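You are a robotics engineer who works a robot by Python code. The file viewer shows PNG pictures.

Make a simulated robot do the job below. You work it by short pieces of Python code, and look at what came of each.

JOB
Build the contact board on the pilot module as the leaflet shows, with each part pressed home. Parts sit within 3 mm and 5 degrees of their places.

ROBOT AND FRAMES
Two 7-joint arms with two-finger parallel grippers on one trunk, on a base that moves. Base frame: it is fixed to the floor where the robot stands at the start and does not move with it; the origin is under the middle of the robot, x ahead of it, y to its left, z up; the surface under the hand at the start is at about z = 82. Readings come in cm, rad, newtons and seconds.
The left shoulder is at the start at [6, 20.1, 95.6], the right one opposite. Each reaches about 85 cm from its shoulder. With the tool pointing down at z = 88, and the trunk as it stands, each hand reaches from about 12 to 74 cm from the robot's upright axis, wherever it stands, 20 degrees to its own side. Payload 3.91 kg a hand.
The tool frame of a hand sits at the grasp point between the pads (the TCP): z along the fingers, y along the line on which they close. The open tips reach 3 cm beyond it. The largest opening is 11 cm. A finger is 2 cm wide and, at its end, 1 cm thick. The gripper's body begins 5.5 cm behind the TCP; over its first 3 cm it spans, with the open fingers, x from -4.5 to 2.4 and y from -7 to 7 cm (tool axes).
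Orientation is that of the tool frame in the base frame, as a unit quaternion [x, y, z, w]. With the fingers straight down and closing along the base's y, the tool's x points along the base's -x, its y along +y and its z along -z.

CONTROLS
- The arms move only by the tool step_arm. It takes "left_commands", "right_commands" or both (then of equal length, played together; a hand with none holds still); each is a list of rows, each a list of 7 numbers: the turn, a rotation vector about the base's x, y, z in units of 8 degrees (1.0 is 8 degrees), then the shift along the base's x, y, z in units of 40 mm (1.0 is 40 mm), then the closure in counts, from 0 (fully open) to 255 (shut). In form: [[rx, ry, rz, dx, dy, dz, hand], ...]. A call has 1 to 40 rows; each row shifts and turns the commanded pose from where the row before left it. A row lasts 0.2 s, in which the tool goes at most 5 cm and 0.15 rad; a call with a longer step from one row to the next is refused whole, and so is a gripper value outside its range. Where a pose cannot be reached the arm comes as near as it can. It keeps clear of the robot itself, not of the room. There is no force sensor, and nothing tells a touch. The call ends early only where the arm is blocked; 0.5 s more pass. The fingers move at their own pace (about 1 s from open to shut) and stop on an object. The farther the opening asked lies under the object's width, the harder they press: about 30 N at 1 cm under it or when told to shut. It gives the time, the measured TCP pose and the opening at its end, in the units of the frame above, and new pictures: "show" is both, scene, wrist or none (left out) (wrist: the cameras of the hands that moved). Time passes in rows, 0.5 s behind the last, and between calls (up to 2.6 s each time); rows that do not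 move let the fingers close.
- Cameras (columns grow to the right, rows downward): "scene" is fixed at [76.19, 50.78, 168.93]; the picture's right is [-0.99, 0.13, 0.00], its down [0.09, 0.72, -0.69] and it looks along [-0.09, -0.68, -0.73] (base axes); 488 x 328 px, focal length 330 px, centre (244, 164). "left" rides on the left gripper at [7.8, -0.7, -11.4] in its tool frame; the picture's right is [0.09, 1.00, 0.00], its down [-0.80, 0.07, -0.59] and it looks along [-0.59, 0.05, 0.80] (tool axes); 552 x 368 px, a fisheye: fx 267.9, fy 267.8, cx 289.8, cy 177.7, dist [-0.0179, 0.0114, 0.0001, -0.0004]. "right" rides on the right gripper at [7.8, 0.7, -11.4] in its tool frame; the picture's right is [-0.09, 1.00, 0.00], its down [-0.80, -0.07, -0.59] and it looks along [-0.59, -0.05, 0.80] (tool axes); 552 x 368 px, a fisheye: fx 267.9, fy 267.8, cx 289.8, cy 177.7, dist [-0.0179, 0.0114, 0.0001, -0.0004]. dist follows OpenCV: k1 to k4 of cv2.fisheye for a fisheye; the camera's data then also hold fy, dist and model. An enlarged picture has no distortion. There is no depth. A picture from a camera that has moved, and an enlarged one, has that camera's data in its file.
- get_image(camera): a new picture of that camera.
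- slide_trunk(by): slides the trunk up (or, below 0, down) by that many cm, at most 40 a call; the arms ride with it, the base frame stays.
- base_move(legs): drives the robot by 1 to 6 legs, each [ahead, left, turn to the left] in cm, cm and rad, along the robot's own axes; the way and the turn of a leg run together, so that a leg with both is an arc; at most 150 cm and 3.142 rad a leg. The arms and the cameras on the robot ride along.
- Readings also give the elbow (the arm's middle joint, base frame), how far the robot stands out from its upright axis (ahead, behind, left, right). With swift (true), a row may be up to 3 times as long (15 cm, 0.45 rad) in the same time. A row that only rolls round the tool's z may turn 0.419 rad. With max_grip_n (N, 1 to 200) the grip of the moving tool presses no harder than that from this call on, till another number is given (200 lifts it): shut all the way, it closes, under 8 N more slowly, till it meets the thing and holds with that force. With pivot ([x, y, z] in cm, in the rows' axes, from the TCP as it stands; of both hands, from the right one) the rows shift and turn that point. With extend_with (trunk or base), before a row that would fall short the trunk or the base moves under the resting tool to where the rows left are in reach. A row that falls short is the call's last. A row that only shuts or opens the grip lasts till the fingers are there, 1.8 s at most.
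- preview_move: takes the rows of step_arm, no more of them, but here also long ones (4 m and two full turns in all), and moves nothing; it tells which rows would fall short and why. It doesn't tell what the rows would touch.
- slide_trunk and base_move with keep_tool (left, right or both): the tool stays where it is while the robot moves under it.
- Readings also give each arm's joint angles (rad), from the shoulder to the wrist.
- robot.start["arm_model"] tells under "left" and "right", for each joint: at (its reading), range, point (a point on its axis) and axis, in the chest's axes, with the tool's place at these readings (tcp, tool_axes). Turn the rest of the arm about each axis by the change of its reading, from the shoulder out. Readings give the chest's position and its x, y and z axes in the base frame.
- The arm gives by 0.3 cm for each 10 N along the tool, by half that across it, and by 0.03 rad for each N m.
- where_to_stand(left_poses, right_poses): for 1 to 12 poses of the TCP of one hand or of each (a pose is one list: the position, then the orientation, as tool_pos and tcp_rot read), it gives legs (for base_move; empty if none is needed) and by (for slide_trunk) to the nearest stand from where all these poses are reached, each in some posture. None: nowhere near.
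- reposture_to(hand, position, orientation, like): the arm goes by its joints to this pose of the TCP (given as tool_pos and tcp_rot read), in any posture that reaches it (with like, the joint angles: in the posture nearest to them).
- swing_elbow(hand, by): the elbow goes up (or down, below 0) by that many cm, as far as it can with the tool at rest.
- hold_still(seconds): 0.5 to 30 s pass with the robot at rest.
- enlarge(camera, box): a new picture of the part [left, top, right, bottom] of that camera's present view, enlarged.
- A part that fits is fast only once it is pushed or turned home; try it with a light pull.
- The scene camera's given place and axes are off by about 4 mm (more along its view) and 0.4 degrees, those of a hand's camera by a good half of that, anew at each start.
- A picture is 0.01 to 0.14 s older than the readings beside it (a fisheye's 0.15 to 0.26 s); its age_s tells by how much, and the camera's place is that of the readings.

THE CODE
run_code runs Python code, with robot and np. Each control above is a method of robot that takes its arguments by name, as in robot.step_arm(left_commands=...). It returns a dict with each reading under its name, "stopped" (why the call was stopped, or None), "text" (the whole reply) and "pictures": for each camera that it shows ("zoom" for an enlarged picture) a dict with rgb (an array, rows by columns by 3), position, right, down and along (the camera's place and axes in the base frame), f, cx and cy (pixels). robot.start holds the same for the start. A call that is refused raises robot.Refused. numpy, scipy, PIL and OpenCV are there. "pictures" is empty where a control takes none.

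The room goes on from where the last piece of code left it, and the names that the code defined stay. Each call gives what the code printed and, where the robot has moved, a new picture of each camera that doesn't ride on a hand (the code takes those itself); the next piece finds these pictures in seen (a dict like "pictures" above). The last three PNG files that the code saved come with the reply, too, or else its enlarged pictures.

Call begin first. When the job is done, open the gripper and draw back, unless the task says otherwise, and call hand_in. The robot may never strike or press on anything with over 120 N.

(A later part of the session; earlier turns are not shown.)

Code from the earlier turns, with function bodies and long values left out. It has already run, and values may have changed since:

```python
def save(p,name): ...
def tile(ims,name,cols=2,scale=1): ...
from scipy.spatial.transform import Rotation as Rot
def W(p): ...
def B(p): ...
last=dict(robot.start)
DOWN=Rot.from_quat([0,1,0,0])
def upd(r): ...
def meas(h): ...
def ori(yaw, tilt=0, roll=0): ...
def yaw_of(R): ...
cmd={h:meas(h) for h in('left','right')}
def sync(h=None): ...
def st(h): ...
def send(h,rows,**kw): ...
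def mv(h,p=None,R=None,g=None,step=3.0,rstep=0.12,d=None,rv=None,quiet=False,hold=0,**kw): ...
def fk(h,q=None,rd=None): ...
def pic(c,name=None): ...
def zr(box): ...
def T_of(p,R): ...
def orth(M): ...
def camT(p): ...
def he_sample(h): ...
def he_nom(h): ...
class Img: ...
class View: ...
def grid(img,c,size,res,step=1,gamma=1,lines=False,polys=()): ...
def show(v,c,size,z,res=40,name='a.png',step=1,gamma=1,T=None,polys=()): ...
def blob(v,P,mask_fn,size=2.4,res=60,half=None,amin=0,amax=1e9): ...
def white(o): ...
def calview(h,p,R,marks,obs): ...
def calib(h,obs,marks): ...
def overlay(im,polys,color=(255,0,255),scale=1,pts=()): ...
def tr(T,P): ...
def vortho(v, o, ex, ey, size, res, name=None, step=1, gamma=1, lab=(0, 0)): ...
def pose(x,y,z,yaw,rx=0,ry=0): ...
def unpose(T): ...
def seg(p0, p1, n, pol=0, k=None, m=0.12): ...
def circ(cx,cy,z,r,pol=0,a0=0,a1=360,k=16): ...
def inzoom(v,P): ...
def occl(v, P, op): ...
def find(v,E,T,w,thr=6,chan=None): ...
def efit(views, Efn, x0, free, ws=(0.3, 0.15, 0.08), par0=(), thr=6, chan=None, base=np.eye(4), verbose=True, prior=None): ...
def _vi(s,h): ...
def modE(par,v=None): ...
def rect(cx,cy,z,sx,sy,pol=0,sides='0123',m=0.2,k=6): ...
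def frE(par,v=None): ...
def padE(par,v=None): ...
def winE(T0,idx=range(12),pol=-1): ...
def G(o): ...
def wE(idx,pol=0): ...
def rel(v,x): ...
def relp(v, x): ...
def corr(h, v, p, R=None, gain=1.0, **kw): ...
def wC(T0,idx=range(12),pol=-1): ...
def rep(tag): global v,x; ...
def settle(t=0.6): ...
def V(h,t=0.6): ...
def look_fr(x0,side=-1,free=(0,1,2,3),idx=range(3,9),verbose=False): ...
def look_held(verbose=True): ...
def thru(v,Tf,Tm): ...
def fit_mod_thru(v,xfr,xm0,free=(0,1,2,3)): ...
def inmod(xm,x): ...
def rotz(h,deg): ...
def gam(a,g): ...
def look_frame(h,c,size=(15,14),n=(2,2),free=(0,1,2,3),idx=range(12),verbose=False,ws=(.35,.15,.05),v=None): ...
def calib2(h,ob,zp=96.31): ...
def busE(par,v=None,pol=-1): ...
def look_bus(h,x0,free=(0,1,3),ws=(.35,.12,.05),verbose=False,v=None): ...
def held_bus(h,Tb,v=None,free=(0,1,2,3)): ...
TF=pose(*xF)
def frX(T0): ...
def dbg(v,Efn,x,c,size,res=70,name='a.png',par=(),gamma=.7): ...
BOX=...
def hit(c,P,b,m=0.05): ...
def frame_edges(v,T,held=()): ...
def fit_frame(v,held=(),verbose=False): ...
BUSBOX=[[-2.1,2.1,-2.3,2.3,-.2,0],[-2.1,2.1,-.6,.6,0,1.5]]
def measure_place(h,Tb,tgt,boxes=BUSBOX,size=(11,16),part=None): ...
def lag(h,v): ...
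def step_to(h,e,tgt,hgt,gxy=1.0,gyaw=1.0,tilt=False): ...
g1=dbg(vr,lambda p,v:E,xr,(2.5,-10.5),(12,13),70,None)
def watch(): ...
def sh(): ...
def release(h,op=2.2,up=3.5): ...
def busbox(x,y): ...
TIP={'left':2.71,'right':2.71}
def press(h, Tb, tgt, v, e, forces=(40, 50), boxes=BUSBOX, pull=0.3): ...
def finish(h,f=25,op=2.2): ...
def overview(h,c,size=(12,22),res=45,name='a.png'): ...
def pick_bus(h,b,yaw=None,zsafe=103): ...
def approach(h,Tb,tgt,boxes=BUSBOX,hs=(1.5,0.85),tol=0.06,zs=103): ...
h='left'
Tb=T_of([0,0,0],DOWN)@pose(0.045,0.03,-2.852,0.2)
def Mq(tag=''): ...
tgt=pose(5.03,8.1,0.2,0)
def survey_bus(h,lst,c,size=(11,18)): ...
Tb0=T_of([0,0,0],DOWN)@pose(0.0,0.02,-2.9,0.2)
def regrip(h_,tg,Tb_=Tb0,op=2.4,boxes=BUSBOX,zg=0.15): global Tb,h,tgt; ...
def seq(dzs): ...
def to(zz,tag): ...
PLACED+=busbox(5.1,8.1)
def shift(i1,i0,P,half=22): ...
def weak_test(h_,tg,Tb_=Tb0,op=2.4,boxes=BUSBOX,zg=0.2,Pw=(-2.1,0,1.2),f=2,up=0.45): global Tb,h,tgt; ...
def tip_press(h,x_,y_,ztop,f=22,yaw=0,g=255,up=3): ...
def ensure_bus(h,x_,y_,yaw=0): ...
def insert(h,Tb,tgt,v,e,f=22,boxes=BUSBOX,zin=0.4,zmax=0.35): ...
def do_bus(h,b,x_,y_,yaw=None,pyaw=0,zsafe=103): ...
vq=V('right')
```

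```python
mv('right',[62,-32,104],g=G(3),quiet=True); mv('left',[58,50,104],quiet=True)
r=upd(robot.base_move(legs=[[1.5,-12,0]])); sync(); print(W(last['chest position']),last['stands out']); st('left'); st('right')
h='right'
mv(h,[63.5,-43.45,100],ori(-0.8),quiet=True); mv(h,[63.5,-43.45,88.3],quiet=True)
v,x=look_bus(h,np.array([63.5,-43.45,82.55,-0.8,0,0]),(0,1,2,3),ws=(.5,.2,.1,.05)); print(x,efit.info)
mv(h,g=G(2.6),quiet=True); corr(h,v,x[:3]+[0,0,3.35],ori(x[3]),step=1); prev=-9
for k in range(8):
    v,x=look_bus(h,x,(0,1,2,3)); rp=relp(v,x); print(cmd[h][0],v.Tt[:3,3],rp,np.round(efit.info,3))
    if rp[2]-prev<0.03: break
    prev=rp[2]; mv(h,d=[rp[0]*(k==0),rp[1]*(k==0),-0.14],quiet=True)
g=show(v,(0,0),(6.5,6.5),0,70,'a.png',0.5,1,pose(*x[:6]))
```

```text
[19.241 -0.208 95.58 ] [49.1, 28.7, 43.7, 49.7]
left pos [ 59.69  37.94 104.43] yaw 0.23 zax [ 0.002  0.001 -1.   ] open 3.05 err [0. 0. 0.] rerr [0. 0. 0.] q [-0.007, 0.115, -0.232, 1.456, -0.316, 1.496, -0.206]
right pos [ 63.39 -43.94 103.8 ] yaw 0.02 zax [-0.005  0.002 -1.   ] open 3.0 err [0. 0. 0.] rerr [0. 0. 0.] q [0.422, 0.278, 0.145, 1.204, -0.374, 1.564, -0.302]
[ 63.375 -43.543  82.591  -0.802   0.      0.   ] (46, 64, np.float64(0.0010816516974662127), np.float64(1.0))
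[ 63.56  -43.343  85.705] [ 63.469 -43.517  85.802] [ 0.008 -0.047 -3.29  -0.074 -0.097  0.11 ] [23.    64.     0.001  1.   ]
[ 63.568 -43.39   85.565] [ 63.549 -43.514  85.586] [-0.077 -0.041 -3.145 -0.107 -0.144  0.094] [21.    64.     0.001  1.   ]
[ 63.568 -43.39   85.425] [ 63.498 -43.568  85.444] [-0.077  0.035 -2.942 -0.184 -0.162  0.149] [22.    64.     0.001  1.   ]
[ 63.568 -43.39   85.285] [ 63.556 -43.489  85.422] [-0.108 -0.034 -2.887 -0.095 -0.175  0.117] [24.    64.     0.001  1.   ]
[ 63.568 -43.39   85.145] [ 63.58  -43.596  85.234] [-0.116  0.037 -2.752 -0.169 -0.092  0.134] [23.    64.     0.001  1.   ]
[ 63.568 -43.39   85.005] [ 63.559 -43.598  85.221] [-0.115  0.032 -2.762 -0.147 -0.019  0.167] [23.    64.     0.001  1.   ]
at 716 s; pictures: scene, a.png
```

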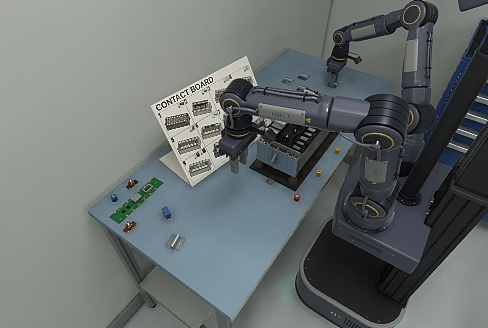

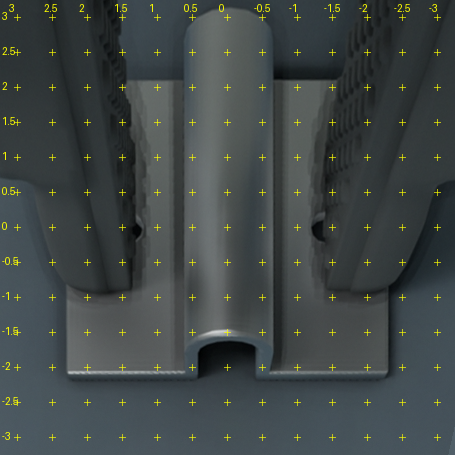

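```python
TIP['right']=2.755
def measure_place(h,Tb,tgt,boxes=BUSBOX,size=(12,17),part=None):
    v=V(h); c=tr(np.linalg.inv(TF)@v.Tt@T_of([0,0,0],DOWN),[-2.0,0,0]); c[0]=np.clip(c[0],-2.7,2.7); c[1]=np.clip(c[1],-10,10)
    v.cover(tr(TF,c),size,96.5,(2,2))
    Tp=v.Tt@Tb
    x=fit_frame(v,[(Tp,boxes)]); inf=efit.info
    e=unpose(np.linalg.inv(pose(*x[:6])@tgt)@Tp)
    return v,x,e,inf
mv(h,d=[0,0,3.3],quiet=True,step=1)
Tb=pick_bus('right',[63.4,-43.54,-0.8],zsafe=88.5); tgt=pose(-5.08,0,0.2,0)
mv(h,[60,-36,103],quiet=True)
v,x,e=approach(h,Tb,tgt)
E=frame_edges(v,pose(*x[:6]),[(v.Tt@Tb,BUSBOX)]); dbg(v,lambda p,v:E,x,(-2.7,0),(12,17),60);
```

```text
seen [ 63.493 -43.49   82.454  -0.891] [46.    64.     0.001  1.   ]
held 1.11 pre [-0.069 -0.048 -2.877 -0.102] now [-0.079  0.02  -2.877  0.2  ] [22.    64.     0.009  1.   ]
h 1.5 e [-0.044 -0.034  1.508  0.255  0.182 -0.046] frame [57.085  2.15  96.432 -0.822] [ 79.   220.     0.     0.91] lag 0.12
h 0.85 e [-0.007  0.034  0.874 -0.063 -0.151 -0.11 ] frame [57.041  2.273 96.387 -0.783] [ 80.   219.     0.     0.86] lag 0.10
at 738 s; pictures: scene, a.png
```

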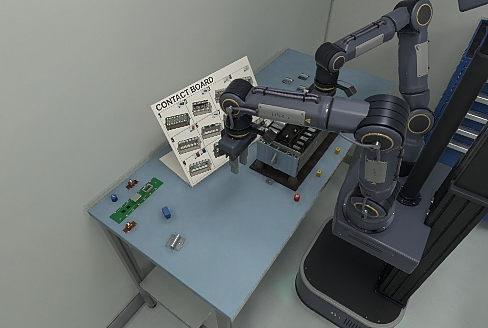

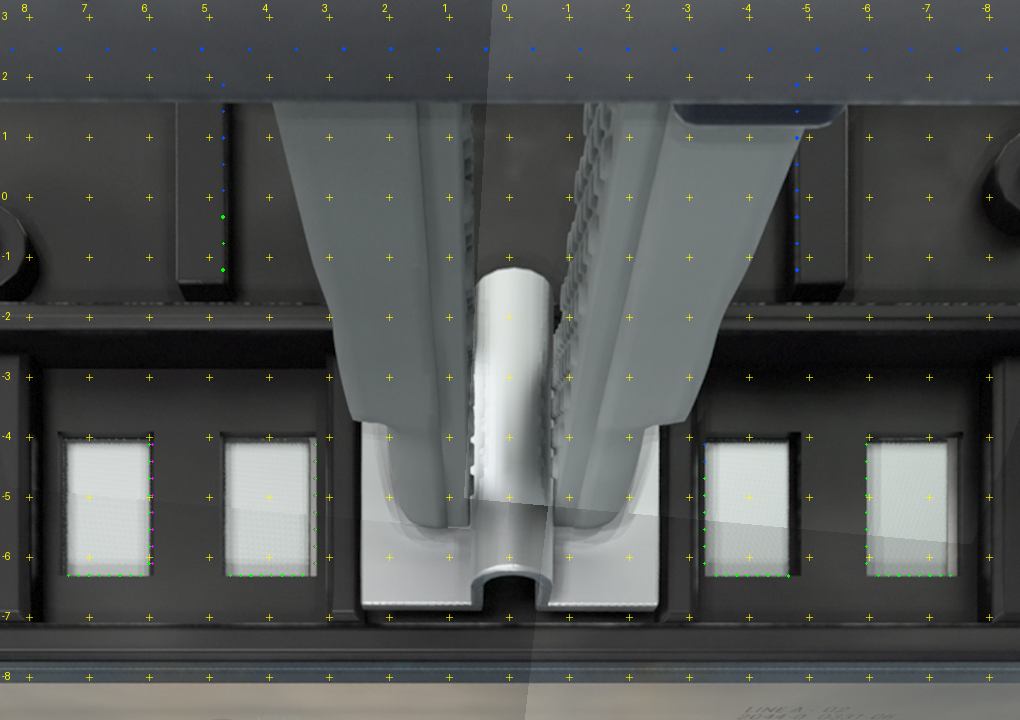

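```python
v.zat(tr(v.Tt@Tb,[0,0,0]),60); _,xb=held_bus(h,Tb,v,free=(0,1,3)); print(relp(v,xb),efit.info)
HY={'left':0.2,'right':float(np.clip(relp(v,xb)[3],-0.6,0.2))}
Tb=rel(v,xb)
for k in range(3):
    v,x,e,inf=measure_place(h,Tb,tgt); print(e)
    if np.abs(e[:2]).max()<.06 and abs(e[3])<.35: break
    step_to(h,e,tgt,0.85,gxy=.7)
insert(h,Tb,tgt,v,e)
mv(h,g=G(2.4),quiet=True,hold=1); mv(h,d=[0,0,0.35],quiet=True); PLACED.extend(busbox(-5.1,0))
ensure_bus(h,-5.08,0); tile(weak_test.ims,'a.png',2,0.6)
```

```text
[-0.074  0.016 -2.877  0.048 -0.     0.   ] (22, 64, np.float64(1.1102230246251565e-16), np.float64(1.0))
[-0.018  0.048  0.913 -0.199 -0.151 -0.11 ]
   in e [-0.005  0.019  0.389 -0.214 -0.088 -0.075] F -0
   touch e [ 0.002  0.019  0.144 -0.216 -0.195 -0.104] F 8
   press e [ 0.003  0.018  0.14  -0.223 -0.137 -0.192] F 22
weak test [-5.1  0. ] open 1.14 1.14 rise 0.29 shift [0.   0.   0.99] -> LOOSE
tip press (-5.08, 0) e [-0.022  0.089 -0.062] F 21
weak test [-5.1  0. ] open 1.13 1.13 rise 0.48 shift [ 0.    -0.007  1.   ] -> LOOSE
tip press (-5.08, 0) e [ 0.098  0.002 -0.095] F 29
weak test [-5.1  0. ] open 1.14 1.14 rise 0.34 shift [0.   0.   0.99] -> LOOSE
tip press (-5.08, 0) e [ 0.021  0.005 -0.087] F 36
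Traceback (most recent call last):
  File "code70", line 11, in <module>
    ensure_bus(h,-5.08,0); tile(weak_test.ims,'a.png',2,0.6)
    ~~~~~~~~~~^^^^^^^^^^^
  File "code66", line 6, in ensure_bus
    raise Exception('loose')
Exception: loose
at 812 s; pictures: scene, 2286_zoom.png, 2287_zoom.png, 2288_zoom.png
```

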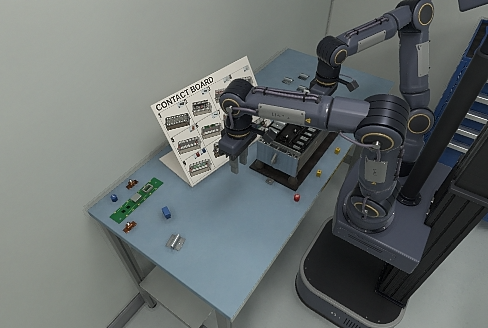

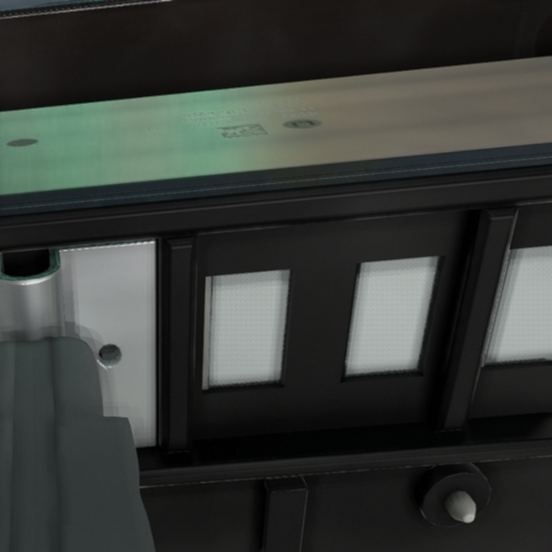

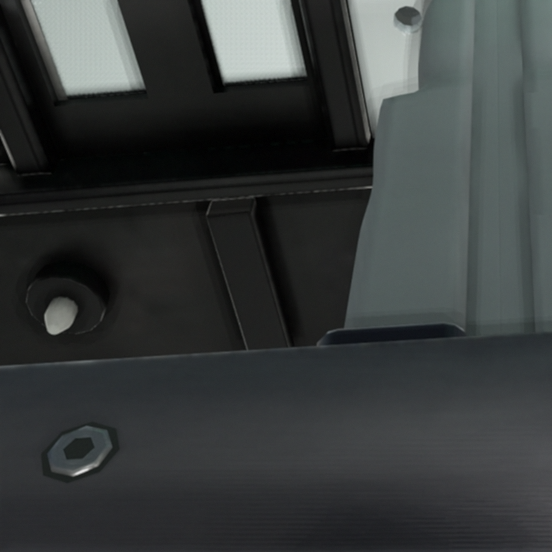

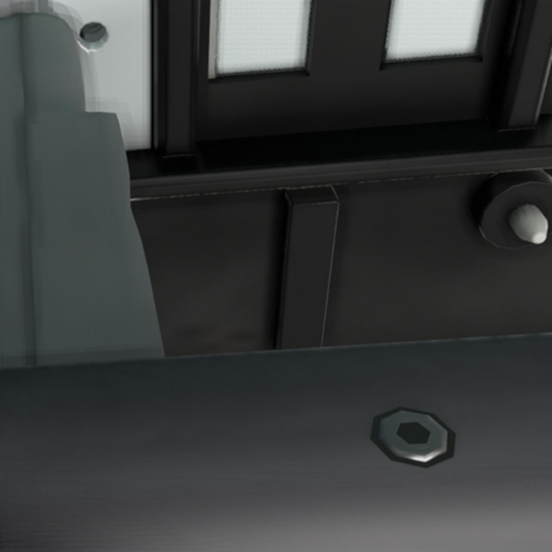

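```python
def fine_test(h_,tg,Tb_=Tb0,op=2.4,boxes=BUSBOX,zg=0.25,Pw=(-2.1,0,1.2),f=2,steps=(0.08,0.08,0.08,0.08)):
    global h,Tb,tgt
    h,Tb,tgt=h_,Tb_,tg
    Tt=TF@tg@np.linalg.inv(Tb)
    if np.linalg.norm(cmd[h][0][:2]-Tt[:2,3])>0.8: mv(h,Tt[:3,3]+[0,0,4],Rot.from_matrix(Tt[:3,:3]),g=G(op),quiet=True)
    mv(h,g=G(op),quiet=True,hold=1)
    if cmd[h][0][2]>Tt[2,3]+1.2: mv(h,[cmd[h][0][0],cmd[h][0][1],Tt[2,3]+0.8],quiet=True,step=1)
    for k in range(5):
        v,x,e,inf=measure_place(h,Tb,tg,boxes)
        if np.abs(e[:2]).max()<0.05 and abs(e[2]-zg)<.1: break
        step_to(h,e,tg,zg,gxy=.85)
    print('open',e,'lag %.2f'%lag(h,v))
    mv(h,g=G(op-0.7),quiet=True); mv(h,g=255,quiet=True,hold=8,max_grip_n=f)
    P=tr(TF@tg,Pw); v,x,e=Mq('grip %.2f'%last[h+'_opening']); u,w=np.round(v.full.proj(P)); box=[u-30,w-30,u+30,w+30]; i0=v.zbox(box)
    for s in steps:
        mv(h,d=[0,0,s],quiet=True); v1,x,e=Mq('%.2f'%last[h+'_opening']); i1=v1.zbox(box); sft=shift(i1,i0,P,28); print('     shift',np.array(sft))
    tile([i0.rgb[::-1,::-1],i1.rgb[::-1,::-1]],'a.png',2,0.8)
fine_test('right',pose(-5.08,0,0.2,0),steps=(0.06,0.06,0.06,0.06))
```

```text
open [ 0.012 -0.041  0.218 -0.076 -0.233 -0.153] lag -0.02
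grip 1.15 cmd 99.68 lag -0.09 [ 0.061 -0.02   0.224 -0.023 -0.209 -0.054]
1.15 cmd 99.74 lag -0.14 [ 0.057 -0.025  0.224  0.003 -0.108 -0.243]
     shift [0.    0.007 1.   ]
1.20 cmd 99.80 lag 0.02 [ 0.021 -0.018  0.308 -0.031 -0.238 -0.017]
     shift [0.    0.007 1.   ]
1.20 cmd 99.86 lag -0.05 [ 0.008 -0.021  0.381 -0.043 -0.152 -0.197]
     shift [-0.014  0.007  1.   ]
1.20 cmd 99.92 lag -0.02 [-0.008 -0.017  0.459 -0.052 -0.194 -0.094]
     shift [-0.034  0.007  1.   ]
at 826 s; pictures: scene, a.png
```

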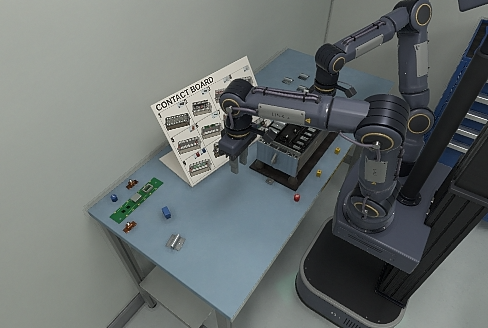

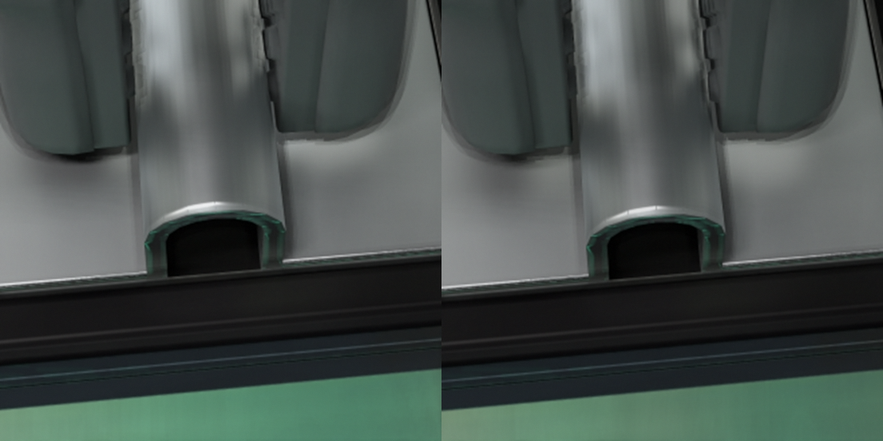

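```python
mv(h,g=G(2.4),quiet=True,hold=4); mv(h,d=[0,0,3.2],quiet=True,step=1.2,max_grip_n=200)
def weak_test(h_,tg,Tb_=Tb0,op=2.4,boxes=BUSBOX,zg=0.2,Pw=(-2.1,0,1.2),f=2,up=0.45,half=28,out=3.2):
    global h,Tb,tgt
    h,Tb,tgt=h_,Tb_,tg
    Tt=TF@tg@np.linalg.inv(Tb)
    if np.linalg.norm(cmd[h][0][:2]-Tt[:2,3])>0.8:
        mv(h,Tt[:3,3]+[0,0,4],Rot.from_matrix(Tt[:3,:3]),g=G(op),quiet=True)
    mv(h,g=G(op),quiet=True,hold=1)
    if cmd[h][0][2]>Tt[2,3]+1.2: mv(h,[cmd[h][0][0],cmd[h][0][1],Tt[2,3]+0.8],quiet=True,step=1)
    for k in range(4):
        v,x,e,inf=measure_place(h,Tb,tg,boxes)
        if np.abs(e[:2]).max()<0.07 and abs(e[2]-zg)<.1: break
        step_to(h,e,tg,zg,gxy=.85)
    mv(h,g=G(op-0.7),quiet=True); mv(h,g=255,quiet=True,hold=8,max_grip_n=f); o=last[h+'_opening']
    v,x,e,inf=measure_place(h,Tb,tg,boxes); P=tr(pose(*x[:6])@tg,Pw); u,w=np.round(v.full.proj(P)); box=[u-30,w-30,u+30,w+30]; i0=v.zbox(box)
    mv(h,d=[0,0,up],quiet=True,step=0.06); v1,x1,e1,inf=measure_place(h,Tb,tg,boxes); i1=v1.zbox(box)
    s=shift(i1,i0,P,half); pr=(i1.proj(tr(pose(*x1[:6])@tg,Pw))-i0.proj(P))[1]*np.linalg.norm(i0.T()[:3,3]-P)/i0.f
    held=abs(s[0]-pr)<0.035 and abs(s[0])>0.025
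    print('weak test',tg[:2,3].round(1),'open',o,'rise %.2f'%(e1[2]-e[2]),'shift',np.array(s),'pred %.3f'%pr,'-> FAST' if held else '-> LOOSE?')
    if not held: mv(h,d=[0,0,-up],quiet=True,step=0.1)
    mv(h,g=G(op),quiet=True,hold=4); mv(h,d=[0,0,out],quiet=True,step=1.2,max_grip_n=200)
    weak_test.ims=[i0.rgb[::-1,::-1],i1.rgb[::-1,::-1]]
    return held
def ensure_bus(h,x_,y_,yaw=0):
    for k in range(4):
        if weak_test(h,pose(x_,y_,0.2,yaw)): return True
        if k<3: tip_press(h,x_,y_,1.65,38+6*k,yaw,up=1.5)
    raise Exception('loose')
def do_bus(h,b,x_,y_,yaw=None,pyaw=0,zsafe=103):
    Tb=pick_bus(h,b,yaw,zsafe); tgt=pose(x_,y_,0.2,pyaw)
    v,x,e=approach(h,Tb,tgt); insert(h,Tb,tgt,v,e,34)
    mv(h,g=G(2.4),quiet=True,hold=1); mv(h,d=[0,0,0.35],quiet=True); PLACED.extend(busbox(x_,y_))
    ensure_bus(h,x_,y_,pyaw)
mv('right',[55,-10,104],quiet=True); mv('right',[64,-32,103],quiet=True)
do_bus('right',[73.6,-32.65,0.2,7],-5.09,-5.4)
mv('right',[55,-10,104],quiet=True); mv('right',[64,-36,103],quiet=True)
do_bus('right',[77.8,-42.1,-2.6,9],-5.09,5.4)
mv('right',[55,2,107],g=0,quiet=True); overview('right',(-4,0),(10,26));
```

```text
seen [ 73.64  -32.657  82.465   0.121] [48.    64.     0.001  1.   ]
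held 1.1 pre [-0.024  0.019 -2.857  0.279] now [ 0.004  0.019 -2.857  0.2  ] [22.    64.     0.009  1.   ]
h 1.5 e [-0.016 -0.048  1.485 -0.119  0.056 -0.048] frame [57.049  2.281 96.326 -0.759] [ 63.   179.     0.01   1.  ] lag 0.09
h 0.85 e [ 0.048 -0.016  0.823 -0.097  0.035 -0.043] frame [57.045  2.232 96.353 -0.78 ] [ 54. 178.   0.   1.] lag 0.09
   in e [-0.015  0.025  0.399 -0.067  0.059 -0.033] F -0
   touch e [ 0.058 -0.028  0.024 -0.096  0.072 -0.063] F 4
   press e [ 0.063 -0.022 -0.015 -0.111  0.08  -0.358] F 33
weak test [-5.1 -5.4] open 1.18 rise 0.41 shift [-0.157  0.007  1.   ] pred -0.152 -> FAST
seen [ 77.774 -42.133  82.564  -2.827] [47.    64.     0.001  1.   ]
held 1.08 pre [-0.06  -0.025 -2.798 -0.32 ] now [-0.06   0.019 -2.798  0.2  ] [22.    64.     0.006  1.   ]
h 1.5 e [ 0.012  0.025  1.495 -0.154  0.273 -0.126] frame [56.996  2.166 96.464 -0.822] [ 53.   154.     0.01   0.91] lag 0.17
h 0.85 e [ 0.01  -0.033  0.891 -0.103  0.039  0.002] frame [56.968  2.145 96.4   -0.797] [ 45.   153.     0.01   0.96] lag 0.14
   in e [ 0.008  0.031  0.345 -0.12   0.097 -0.09 ] F -2
   touch e [ 0.045  0.021  0.054 -0.118  0.053 -0.123] F 5
   press e [ 0.079  0.042 -0.044 -0.128  0.364 -0.419] F 31
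weak test [-5.1  5.4] open 1.18 rise 0.43 shift [-0.211 -0.007  0.99 ] pred -0.198 -> FAST
at 920 s; pictures: scene, a.png
```

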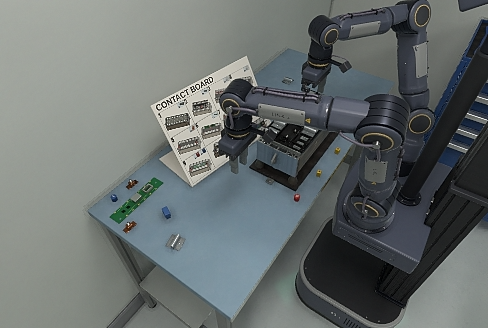

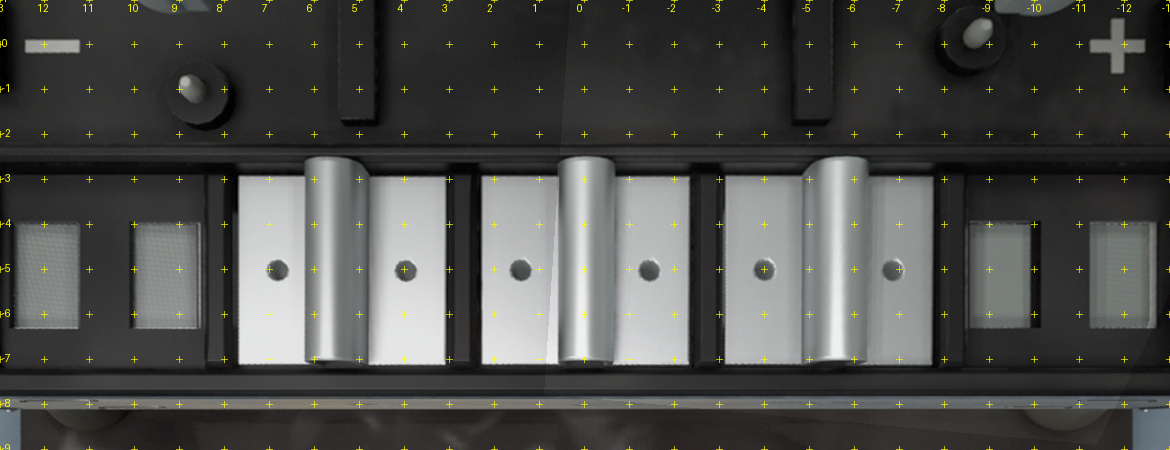

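```python
REF={}
def holesE(par,vv): return [r for r in busE(par,vv) if r[9]>0]
def survey_bus(h,lst,c,size=(11,18),keep=True):
    v=V(h); v.cover(tr(TF,[c[0],c[1],0]),size,96.5,(2,3))
    x=fit_frame(v,[(TF@pose(a,b,0.2,0),BUSBOX) for a,b in lst],True); T=pose(*x[:6])
    for a,b in lst:
        xb=efit([v],holesE,[a,b,0.25,0],[0,1,3],ws=(.2,.1,.05),base=T,verbose=False); print((a,b),(xb[:4]-[a,b,0.25,0]).round(3),np.round(efit.info,3))
        if keep and efit.info[0]>10: REF[(a,b)]=pose(*xb[:6])
    return v,T
def refE():
    E=[]
    for T in REF.values():
        for r in holesE((),None): E.append(np.r_[tr(T,r[:3]),T[:3,:3]@r[3:6],T[:3,:3]@r[6:9],r[9]])
    return E
def frame_edges(v,T,held=()):
    E=np.array(wC(T)((),v)+frX(T)((),v)); c=tr(np.linalg.inv(T),v.Tc()[:3,3]); ok=np.ones(len(E),bool)
    for b in BOX: ok&=~hit(c,E[:,:3]-E[:,6:9]*0.06*(np.abs(np.abs(E[:,0:1])-2.475)<.01),b,0.03)
    for b in PLACED: ok&=~hit(c,E[:,:3],b,0.15)
    if REF:
        E2=np.array(refE()); ok2=np.ones(len(E2),bool)
        for b in PLACED+BOX:
            if b[5]>0.5: ok2&=~hit(c,E2[:,:3],b,0.08)
        E=np.r_[E,E2]; ok=np.r_[ok,ok2]
    for Th,bs in held:
        Ti=np.linalg.inv(Th)
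        for b in bs: ok&=~hit(tr(Ti,v.Tc()[:3,3]),tr(Ti@T,E[:,:3]),b,0.25)
    return E[ok]
mv('right',[57,2.2,107],quiet=True)
survey_bus('right',[(-5.1,0),(-5.1,5.4),(-5.1,-5.4)],(-2.5,0),(12,30))
mv('right',[55,-10,104],quiet=True); mv('right',[66,-32,103],quiet=True)
do_bus('right',[82.5,-34.85,-0.8,9],-5.09,-10.8)
mv('right',[54,-14,105],quiet=True); mv('right',[52,-38,105],quiet=True)
save(pic('right'),'a.png')
```

```text
fit [57.131  2.177 96.268 -0.766  0.     0.   ] n 138/158 med 0.009 in 0.96
(-5.1, 0) [ 0.031 -0.021  0.    -0.387] [16.   16.    0.01  1.  ]
(-5.1, 5.4) [ 0.03  -0.032  0.    -0.276] [16.    16.     0.012  1.   ]
(-5.1, -5.4) [ 0.032 -0.018  0.    -0.318] [16.    16.     0.003  0.938]
seen [ 82.534 -34.885  82.456  -0.807] [49.    64.     0.001  1.   ]
held 1.11 pre [-0.037 -0.061 -2.833  0.154] now [-0.032  0.02  -2.833  0.2  ] [22.    64.     0.009  1.   ]
h 1.5 e [0.093 0.047 1.571 0.222 0.134 0.075] frame [57.089  2.216 96.28  -0.996] [ 44.   159.     0.     0.98] lag 0.18
h 0.85 e [-0.043  0.016  0.891  0.252  0.084  0.108] frame [57.063  2.23  96.333 -1.004] [ 41.   164.     0.     0.98] lag 0.17
   in e [ 0.019 -0.002  0.511 -0.281  0.095  0.151] F 4
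   touch e [ 0.047 -0.011  0.014 -0.26  -0.042 -0.038] F 4
   press e [ 0.05  -0.014 -0.001 -0.222  0.018 -0.605] F 33
weak test [ -5.1 -10.8] open 1.18 rise 0.35 shift [-0.075  0.007  1.   ] pred -0.079 -> FAST
at 971 s; pictures: scene, a.png
```

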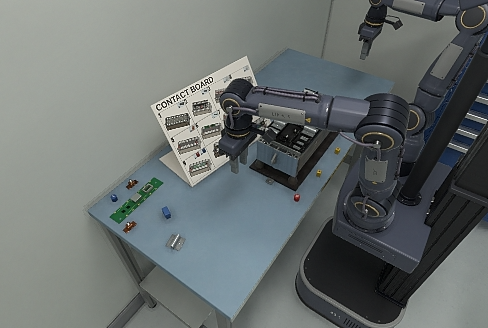

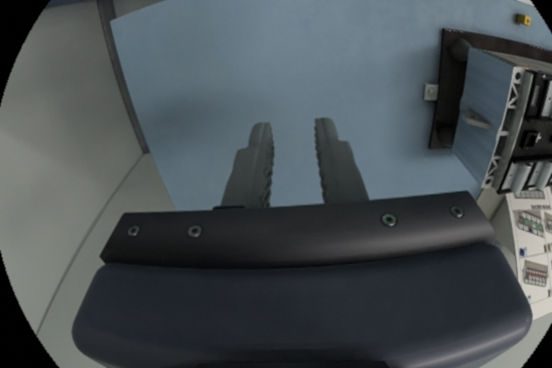

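```python
mv('left',[62,52,100],ori(-60),quiet=True)
do_bus('left',[68.3,59.3,-76.3,5],-5.09,10.8,zsafe=100)
mv('left',[52,14,106],quiet=True); mv('left',[55,40,106],quiet=True)
vs=V('scene'); vs.cover((88,56),(22,26),82.5,(2,2)); g=show(vs,(88,56),(24,28),82.5,30,None,2)
vs2=View('scene'); z=vs2.zbox([310,170,460,290]); print(W(last['chest position']))
g2=show(vs2,(20,0),(50,60),80.4,14,None,5)
tile([g,g2],'a.png')
```

```text
seen [ 68.346  59.354  82.531 -76.348] [47. 64.  0.  1.]
held 1.08 pre [-0.069  0.022 -2.776  0.007] now [-0.065  0.042 -2.776  0.2  ] [17.    64.     0.003  1.   ]
h 1.5 e [ 0.003  0.028  1.483 -0.23  -0.058 -0.158] frame [57.175  2.245 96.441 -0.703] [ 42.   137.     0.01   0.88] lag -0.23
h 0.85 e [-0.05   0.009  0.873 -0.274 -0.059 -0.06 ] frame [57.125  2.214 96.48  -0.671] [ 42.   145.     0.01   0.93] lag -0.12
   in e [-0.095 -0.059  0.547  0.821 -0.077 -0.048] F 5
   touch e [-0.036 -0.084  0.132  0.838 -0.113  0.061] F 8
   press e [-0.028 -0.086  0.106  0.83  -0.27  -0.38 ] F 33
weak test [-5.1 10.8] open 1.15 rise 0.45 shift [-0.203 -0.014  1.   ] pred -0.195 -> FAST
[19.165  0.073 95.72 ]
at 1021 s; pictures: scene, a.png
```

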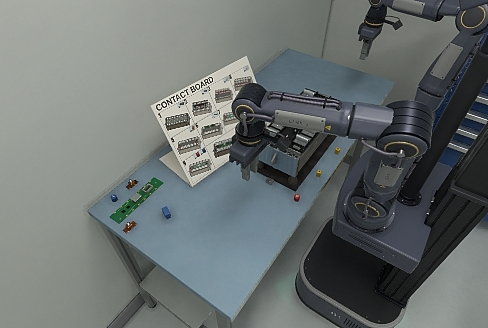

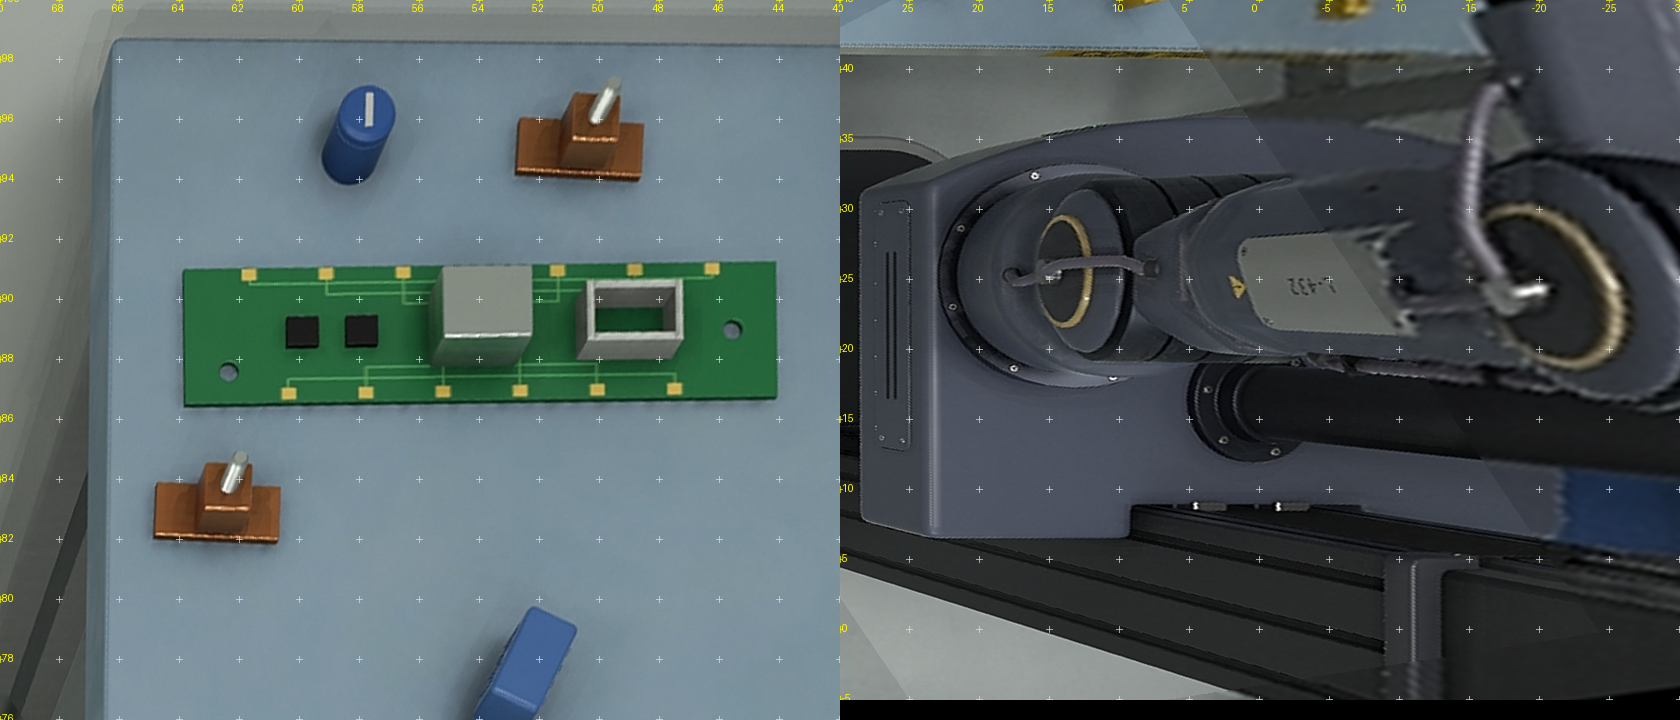

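```python
mv('right',[50,-50,104],quiet=True); mv('left',[55,30,104],quiet=True)
r=upd(robot.base_move(legs=[[0.8,24,0]])); sync(); print(W(last['chest position']),last['robot x, y, heading'])
r=upd(robot.slide_trunk(by=7)); sync(); print(W(last['chest position'])); st('left')
mv('left',[70,55,102],ori(0,0),g=0,quiet=True); mv('left',[90,55,95],ori(0,-14))
vg=V('left'); vg.cover((88,56),(20,22),82.5,(2,2)); show(vg,(89,56),(18,22),82.5,50,'a.png',1);
```

```text
[20.138 23.603 95.64 ] [30.76, 4.2, -0.733]
[ 20.073  23.572 102.52 ]
left pos [ 55.97  53.42 110.68] yaw -1.47 zax [ 0.  0. -1.] open 2.37 err [0. 0. 0.] rerr [0. 0. 0.] q [-0.175, -0.038, -0.148, 1.724, -0.36, 1.471, 0.045]
left pos [89.96 55.01 94.91] yaw 0.32 zax [ 0.241  0.003 -0.97 ] open 11.01 err [-0.04  0.01 -0.09] rerr [0.1  0.05 0.32] q [0.075, 0.983, -0.108, 0.691, -0.237, 1.185, -0.099]
at 1032 s; pictures: scene, a.png
```

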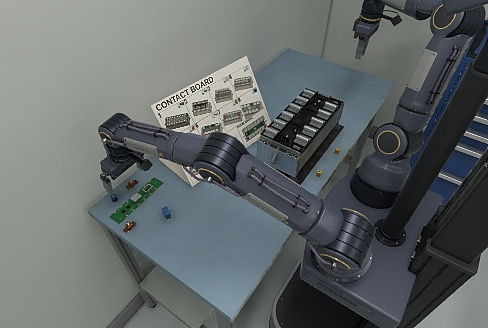

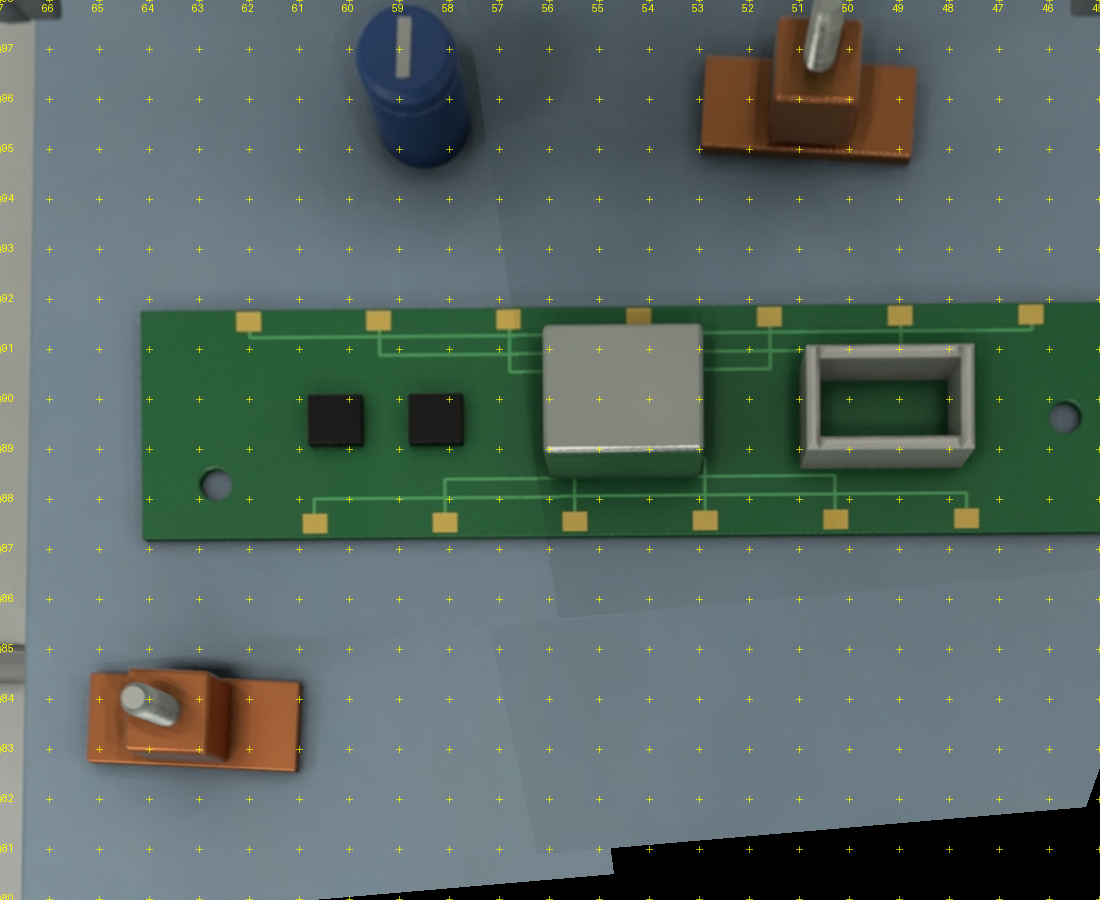

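```python
h='left'
mv(h,[83.57,63.1,93],ori(-92.7),g=G(3.4),quiet=True); mv(h,[83.57,63.1,89.5])
v=V(h); v.zat([83.57,63.1,83],50)
TP=[4.2,1.8,1.6,1.5,1.35]
RG=[1,0,-1]
def termE(par,v=None):
    sx,sy,bx,by,bh=par if len(par) else TP; E=[]
    for s in(1,-1):
        E+=seg([-sx/2,s*sy/2,0],[-1.0,s*sy/2,0],[0,s,0],-1,6,.15)+seg([1.7,s*sy/2,0],[sx/2,s*sy/2,0],[0,s,0],-1,3,.1)
        E+=seg([s*sx/2,-sy/2,0],[s*sx/2,sy/2,0],[s,0,0],-1,8,.15)
    return E
x1=efit([v,vg],termE,[83.57,63.1,82.55,-92.7],[0,1,2,3,6,7],par0=TP,ws=(.3,.12,.06),chan=RG)
x=efit([v],termE,x1[:4],[0,1,3,6,7],par0=TP,ws=(.3,.12,.06),chan=RG)
print(tr(np.linalg.inv(pose(*x[:6])),v.Tc()[:3,3]),tr(np.linalg.inv(pose(*x1[:6])),vg.Tc()[:3,3]))
tile([show(v,(0.5,0),(7,4),0,110,None,0.5,0.8,pose(*x[:6])),show(vg,(0.5,0),(7,4),0,110,None,0.5,0.8,pose(*x1[:6]))],'a.png')
```

```text
left pos [83.44 63.2  89.57] yaw -92.60 zax [ 0.001 -0.003 -1.   ] open 3.39 err [-0.13  0.1   0.07] rerr [-0.15 -0.05  0.1 ] q [0.309, 0.998, 0.106, 0.719, -0.436, 1.353, -1.789]
fit [ 83.596  63.143  82.463 -92.711   0.      0.      4.195   1.852   1.6     1.5     1.35 ] n 65/68 med 0.002 in 0.78
fit [ 83.633  63.141  82.463 -92.652   0.      0.      4.199   1.788   1.6     1.5     1.35 ] n 34/34 med 0.000 in 1.00
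[-7.727 -0.865 18.465] [ 9.079 -3.338 21.693]
at 1036 s; pictures: scene, a.png
```

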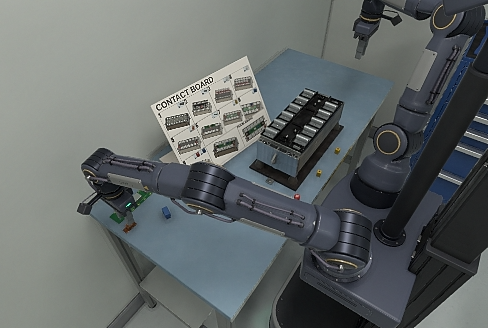

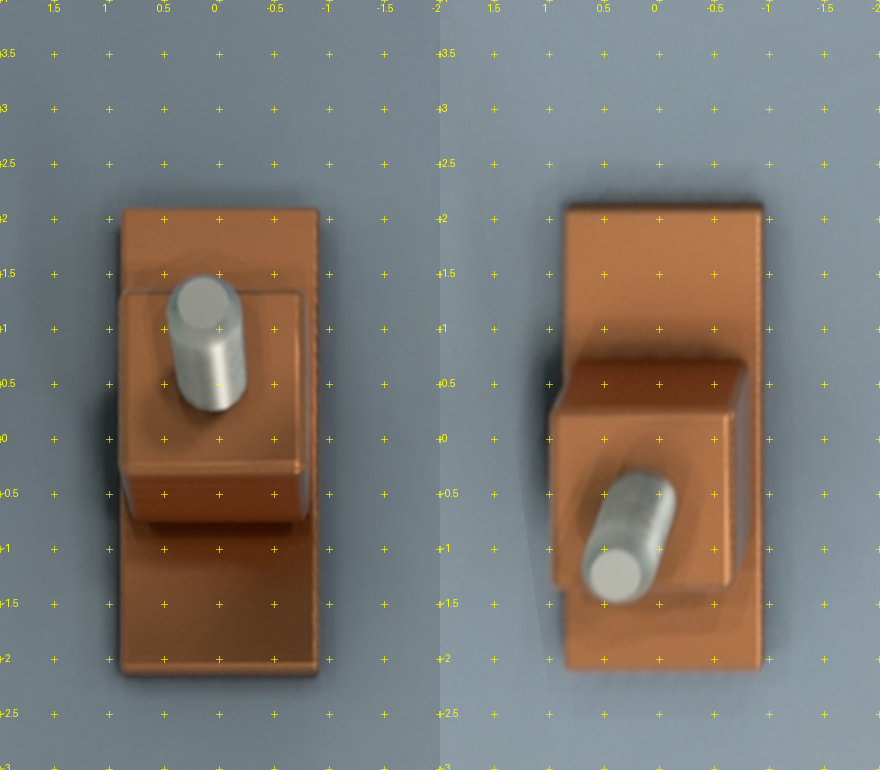

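```python
TP=[4.2,1.79,1.5,1.6,1.23]
def look_part(h,Efn,x0,free=(0,1,3),ws=(.35,.12,.05),chan=None,v=None,rad=3.4,thr=6):
    if v is None:
        v=V(h); P=np.array(x0[:3]); v.zat(P,268*rad/np.linalg.norm(v.Tc()[:3,3]-P))
    return v,efit([v],Efn,x0,free,ws=ws,verbose=False,chan=chan,thr=thr)
def pick_part(h,Efn,x,relz,op,chan,wexp,freeheld=(0,1),rad=3.4,free=(0,1,2,3),gf=None,lift=3,hyaw=0.1,nmin=12):
    # hand hovers; x = part pose estimate; grips so that the part origin is relz under the TCP
    v,x=look_part(h,Efn,x,free,(.4,.15,.06),chan,rad=rad); print('seen',x[:4],np.round(efit.info,3)); assert efit.info[0]>=nmin and efit.info[3]>.75
    mv(h,g=G(op),quiet=True); corr(h,v,x[:3]+[0,0,relz+0.6],ori(x[3]),step=1)
    for k in range(5):
        v,x=look_part(h,Efn,x,free,(.25,.1,.05),chan,rad=rad); rp=relp(v,x); assert efit.info[0]>=nmin,(x,efit.info)
        dz=rp[2]+relz
        if k>0 and abs(dz)<0.07 and abs(rp[0])<.1 and abs(rp[1])<.07: break
        mv(h,d=Rot.from_euler('z',x[3],degrees=True).apply([rp[0],rp[1],0])+[0,0,dz],R=rotz(h,rp[3] if abs(rp[3])>.4 else 0),quiet=True)
    print('pre',x[:4],rp)
    mv(h,g=G(wexp+0.45),quiet=True); mv(h,g=255,quiet=True,hold=3,**({'max_grip_n':gf} if gf else {}))
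    mv(h,d=[0,0,lift],step=0.8,quiet=True)
    v=V(h); x0=unpose(v.Tt@T_of([0,0,0],DOWN)@pose(rp[0],0.02,rp[2],hyaw)); v.zat(x0[:3],268*rad/np.linalg.norm(v.Tc()[:3,3]-x0[:3]))
    x=efit([v],Efn,x0,freeheld,ws=(.12,.05),verbose=False,chan=chan); print('held',last[h+'_opening'],relp(v,x)[:4],np.round(efit.info,3))
    assert abs(last[h+'_opening']-(wexp-.1))<.2
    pick_part.v=v; pick_part.x=x
    return rel(v,x)
TERMBOX=[[-2.1,2.1,-.9,.9,-.25,0],[-.75,.75,-.8,.8,0,1.25],[-.3,.3,-.3,.3,0,2.6]]
Tb=pick_part(h,termE,np.array([83.62,63.14,82.5,-92.65,0,0]),3.27,2.8,RG,1.6,free=(0,1,3))
mv(h,[66,50,104],ori(-30),quiet=True)
tgt=pose(-5.09,14.85,0.22,0)
v,x,e=approach(h,Tb,tgt,TERMBOX,hs=(1.5,0.85))
E=frame_edges(v,pose(*x[:6]),[(v.Tt@Tb,TERMBOX)]); g1=dbg(v,lambda p,v:E,x,(-3,12),(11,11),60,None)
tile([g1,show(v,(-5,14.85),(7,5),0.6,90,None,0.5,0.7,pose(*x[:6]))],'a.png')
```

```text
seen [ 83.653  63.187  82.5   -92.656] [34. 34.  0.  1.]
pre [ 83.69   63.221  82.5   -92.577] [ 0.018 -0.005 -3.252 -0.016 -0.024  0.102]
held 1.5 [ 0.003  0.02  -3.252  0.1  ] [27.    34.     0.01   0.704]
Traceback (most recent call last):
  File "code77", line 28, in <module>
    v,x,e=approach(h,Tb,tgt,TERMBOX,hs=(1.5,0.85))
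          ~~~~~~~~^^^^^^^^^^^^^^^^^^^^^^^^^^^^^^^^
  File "code57", line 5, in approach
    return _approach(h,Tb,tgt,boxes,hs,tol)
  File "code53", line 34, in approach
    assert inf[0]>20 and inf[3]>.7 and np.abs(x[:3]-xF[:3]).max()<.4,(x,inf)
           ^^^^^^^^^^^^^^^^^^^^^^^^^^^^^^^^^^^^^^^^^^^^^^^^^^^^^^^^^
AssertionError: (array([56.985,  2.16 , 96.309, -1.504,  0.   ,  0.   ]), (18, 123, np.float64(0.010872878301992017), np.float64(0.8333333333333334)))
at 1053 s; pictures: scene, 2896_zoom.png, 2897_zoom.png, 2898_zoom.png
```

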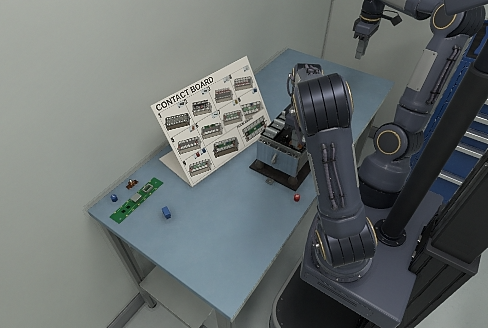

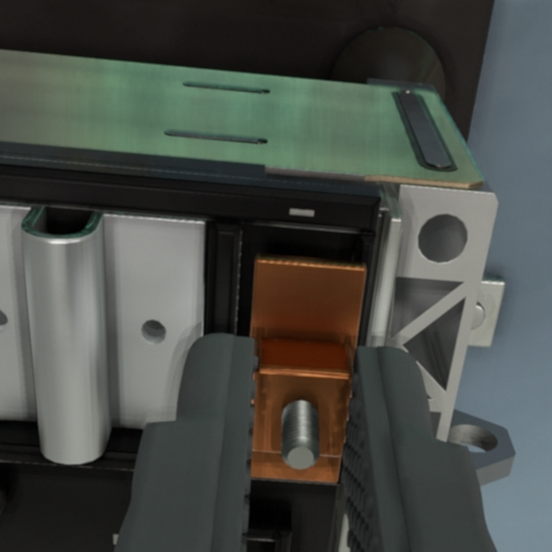

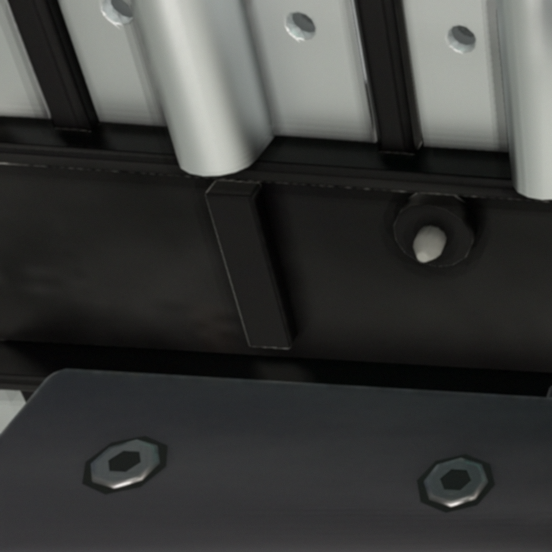

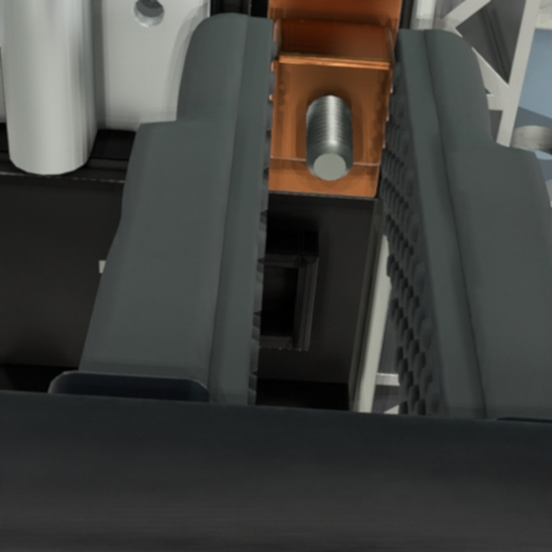

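```python
mv(h,d=[0,0,2],quiet=True); mv(h,[57,13,105],quiet=True)
XE=[]
def survey_end(h,sgn,heldT=None):
    v=V(h); v.cover(tr(TF,[-2.5,9*sgn,0]),(12,18),96.5,(2,3))
    held=[(v.Tt@heldT,TERMBOX)] if heldT is not None else []
    x=fit_frame(v,held,True); T=pose(*x[:6])
    xb=efit([v],holesE,[-5.1,10.8*sgn,0.25,0],[0,1,3],ws=(.2,.1,.05),base=T); REF[(-5.1,10.8*sgn)]=pose(*xb[:6])
    if sgn>0: f=lambda p,vv:rect(0,0,0,p[0],p[1],-1,'02',k=4,m=.06)+rect(0,0,0,p[0],p[1],-1,'13',k=2,m=.04); p0=[.1,.42]
    else: f=lambda p,vv:rect(0,0,0,p[0],.1,-1,'02',k=2,m=.04)+rect(0,0,0,.1,p[1],-1,'13',k=2,m=.04); p0=[.42,.42]
    xm_=efit([v],f,[-7.63,14.85*sgn,0.6,0],[0,1,6,7],par0=p0,ws=(.2,.1,.05),base=T)
    E=[np.r_[r[:3]+xm_[:3],r[3:]] for r in f(xm_[6:],v)]
    return v,x,E
v,x,E=survey_end(h,1,Tb); XE+=E
_refE=refE
def refE(): return _refE()+XE
E=frame_edges(v,pose(*x[:6]),[(v.Tt@Tb,TERMBOX)]); g1=dbg(v,lambda p,v:E,x,(-3,10.5),(12,16),70,'a.png')
```

```text
fit [57.184  2.15  96.196 -0.501  0.     0.   ] n 56/133 med 0.008 in 0.91
fit [-5.055 10.8    0.25   0.303  0.     0.   ] n 16/16 med 0.012 in 0.94
fit [-7.545 14.73   0.6    0.     0.     0.     0.096  0.4  ] n 12/12 med 0.000 in 1.00
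at 1056 s; pictures: scene, a.png
```

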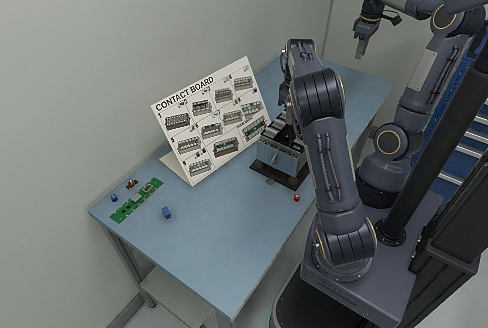

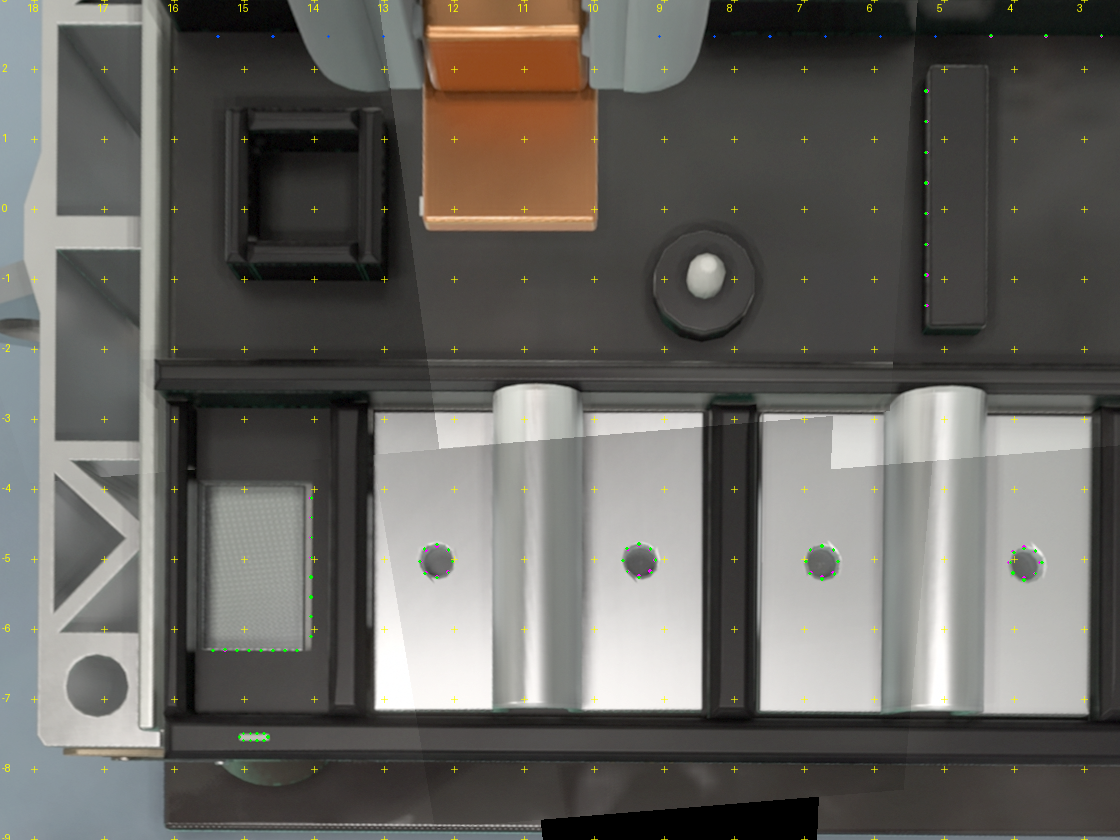

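```python
mv(h,tr(TF,[2.0,15.4,8.0]),quiet=True)
v=V(h); v.cover(tr(TF,[-2.5,11,0]),(12,14),96.5,(2,2)); v.zat(tr(TF,[-5.1,14.7,0]),48)
x=fit_frame(v,[(v.Tt@Tb,TERMBOX)],True); print(tr(np.linalg.inv(pose(*x[:6])),v.Tc()[:3,3]))
show(v,(-5.1,14.5),(6.5,5),0,150,'a.png',0.5,0.55,pose(*x[:6]));
```

```text
fit [57.133  2.088 96.417 -0.999  0.     0.   ] n 64/147 med 0.009 in 0.88
[-5.616 14.844 19.242]
at 1057 s; pictures: scene, a.png
```

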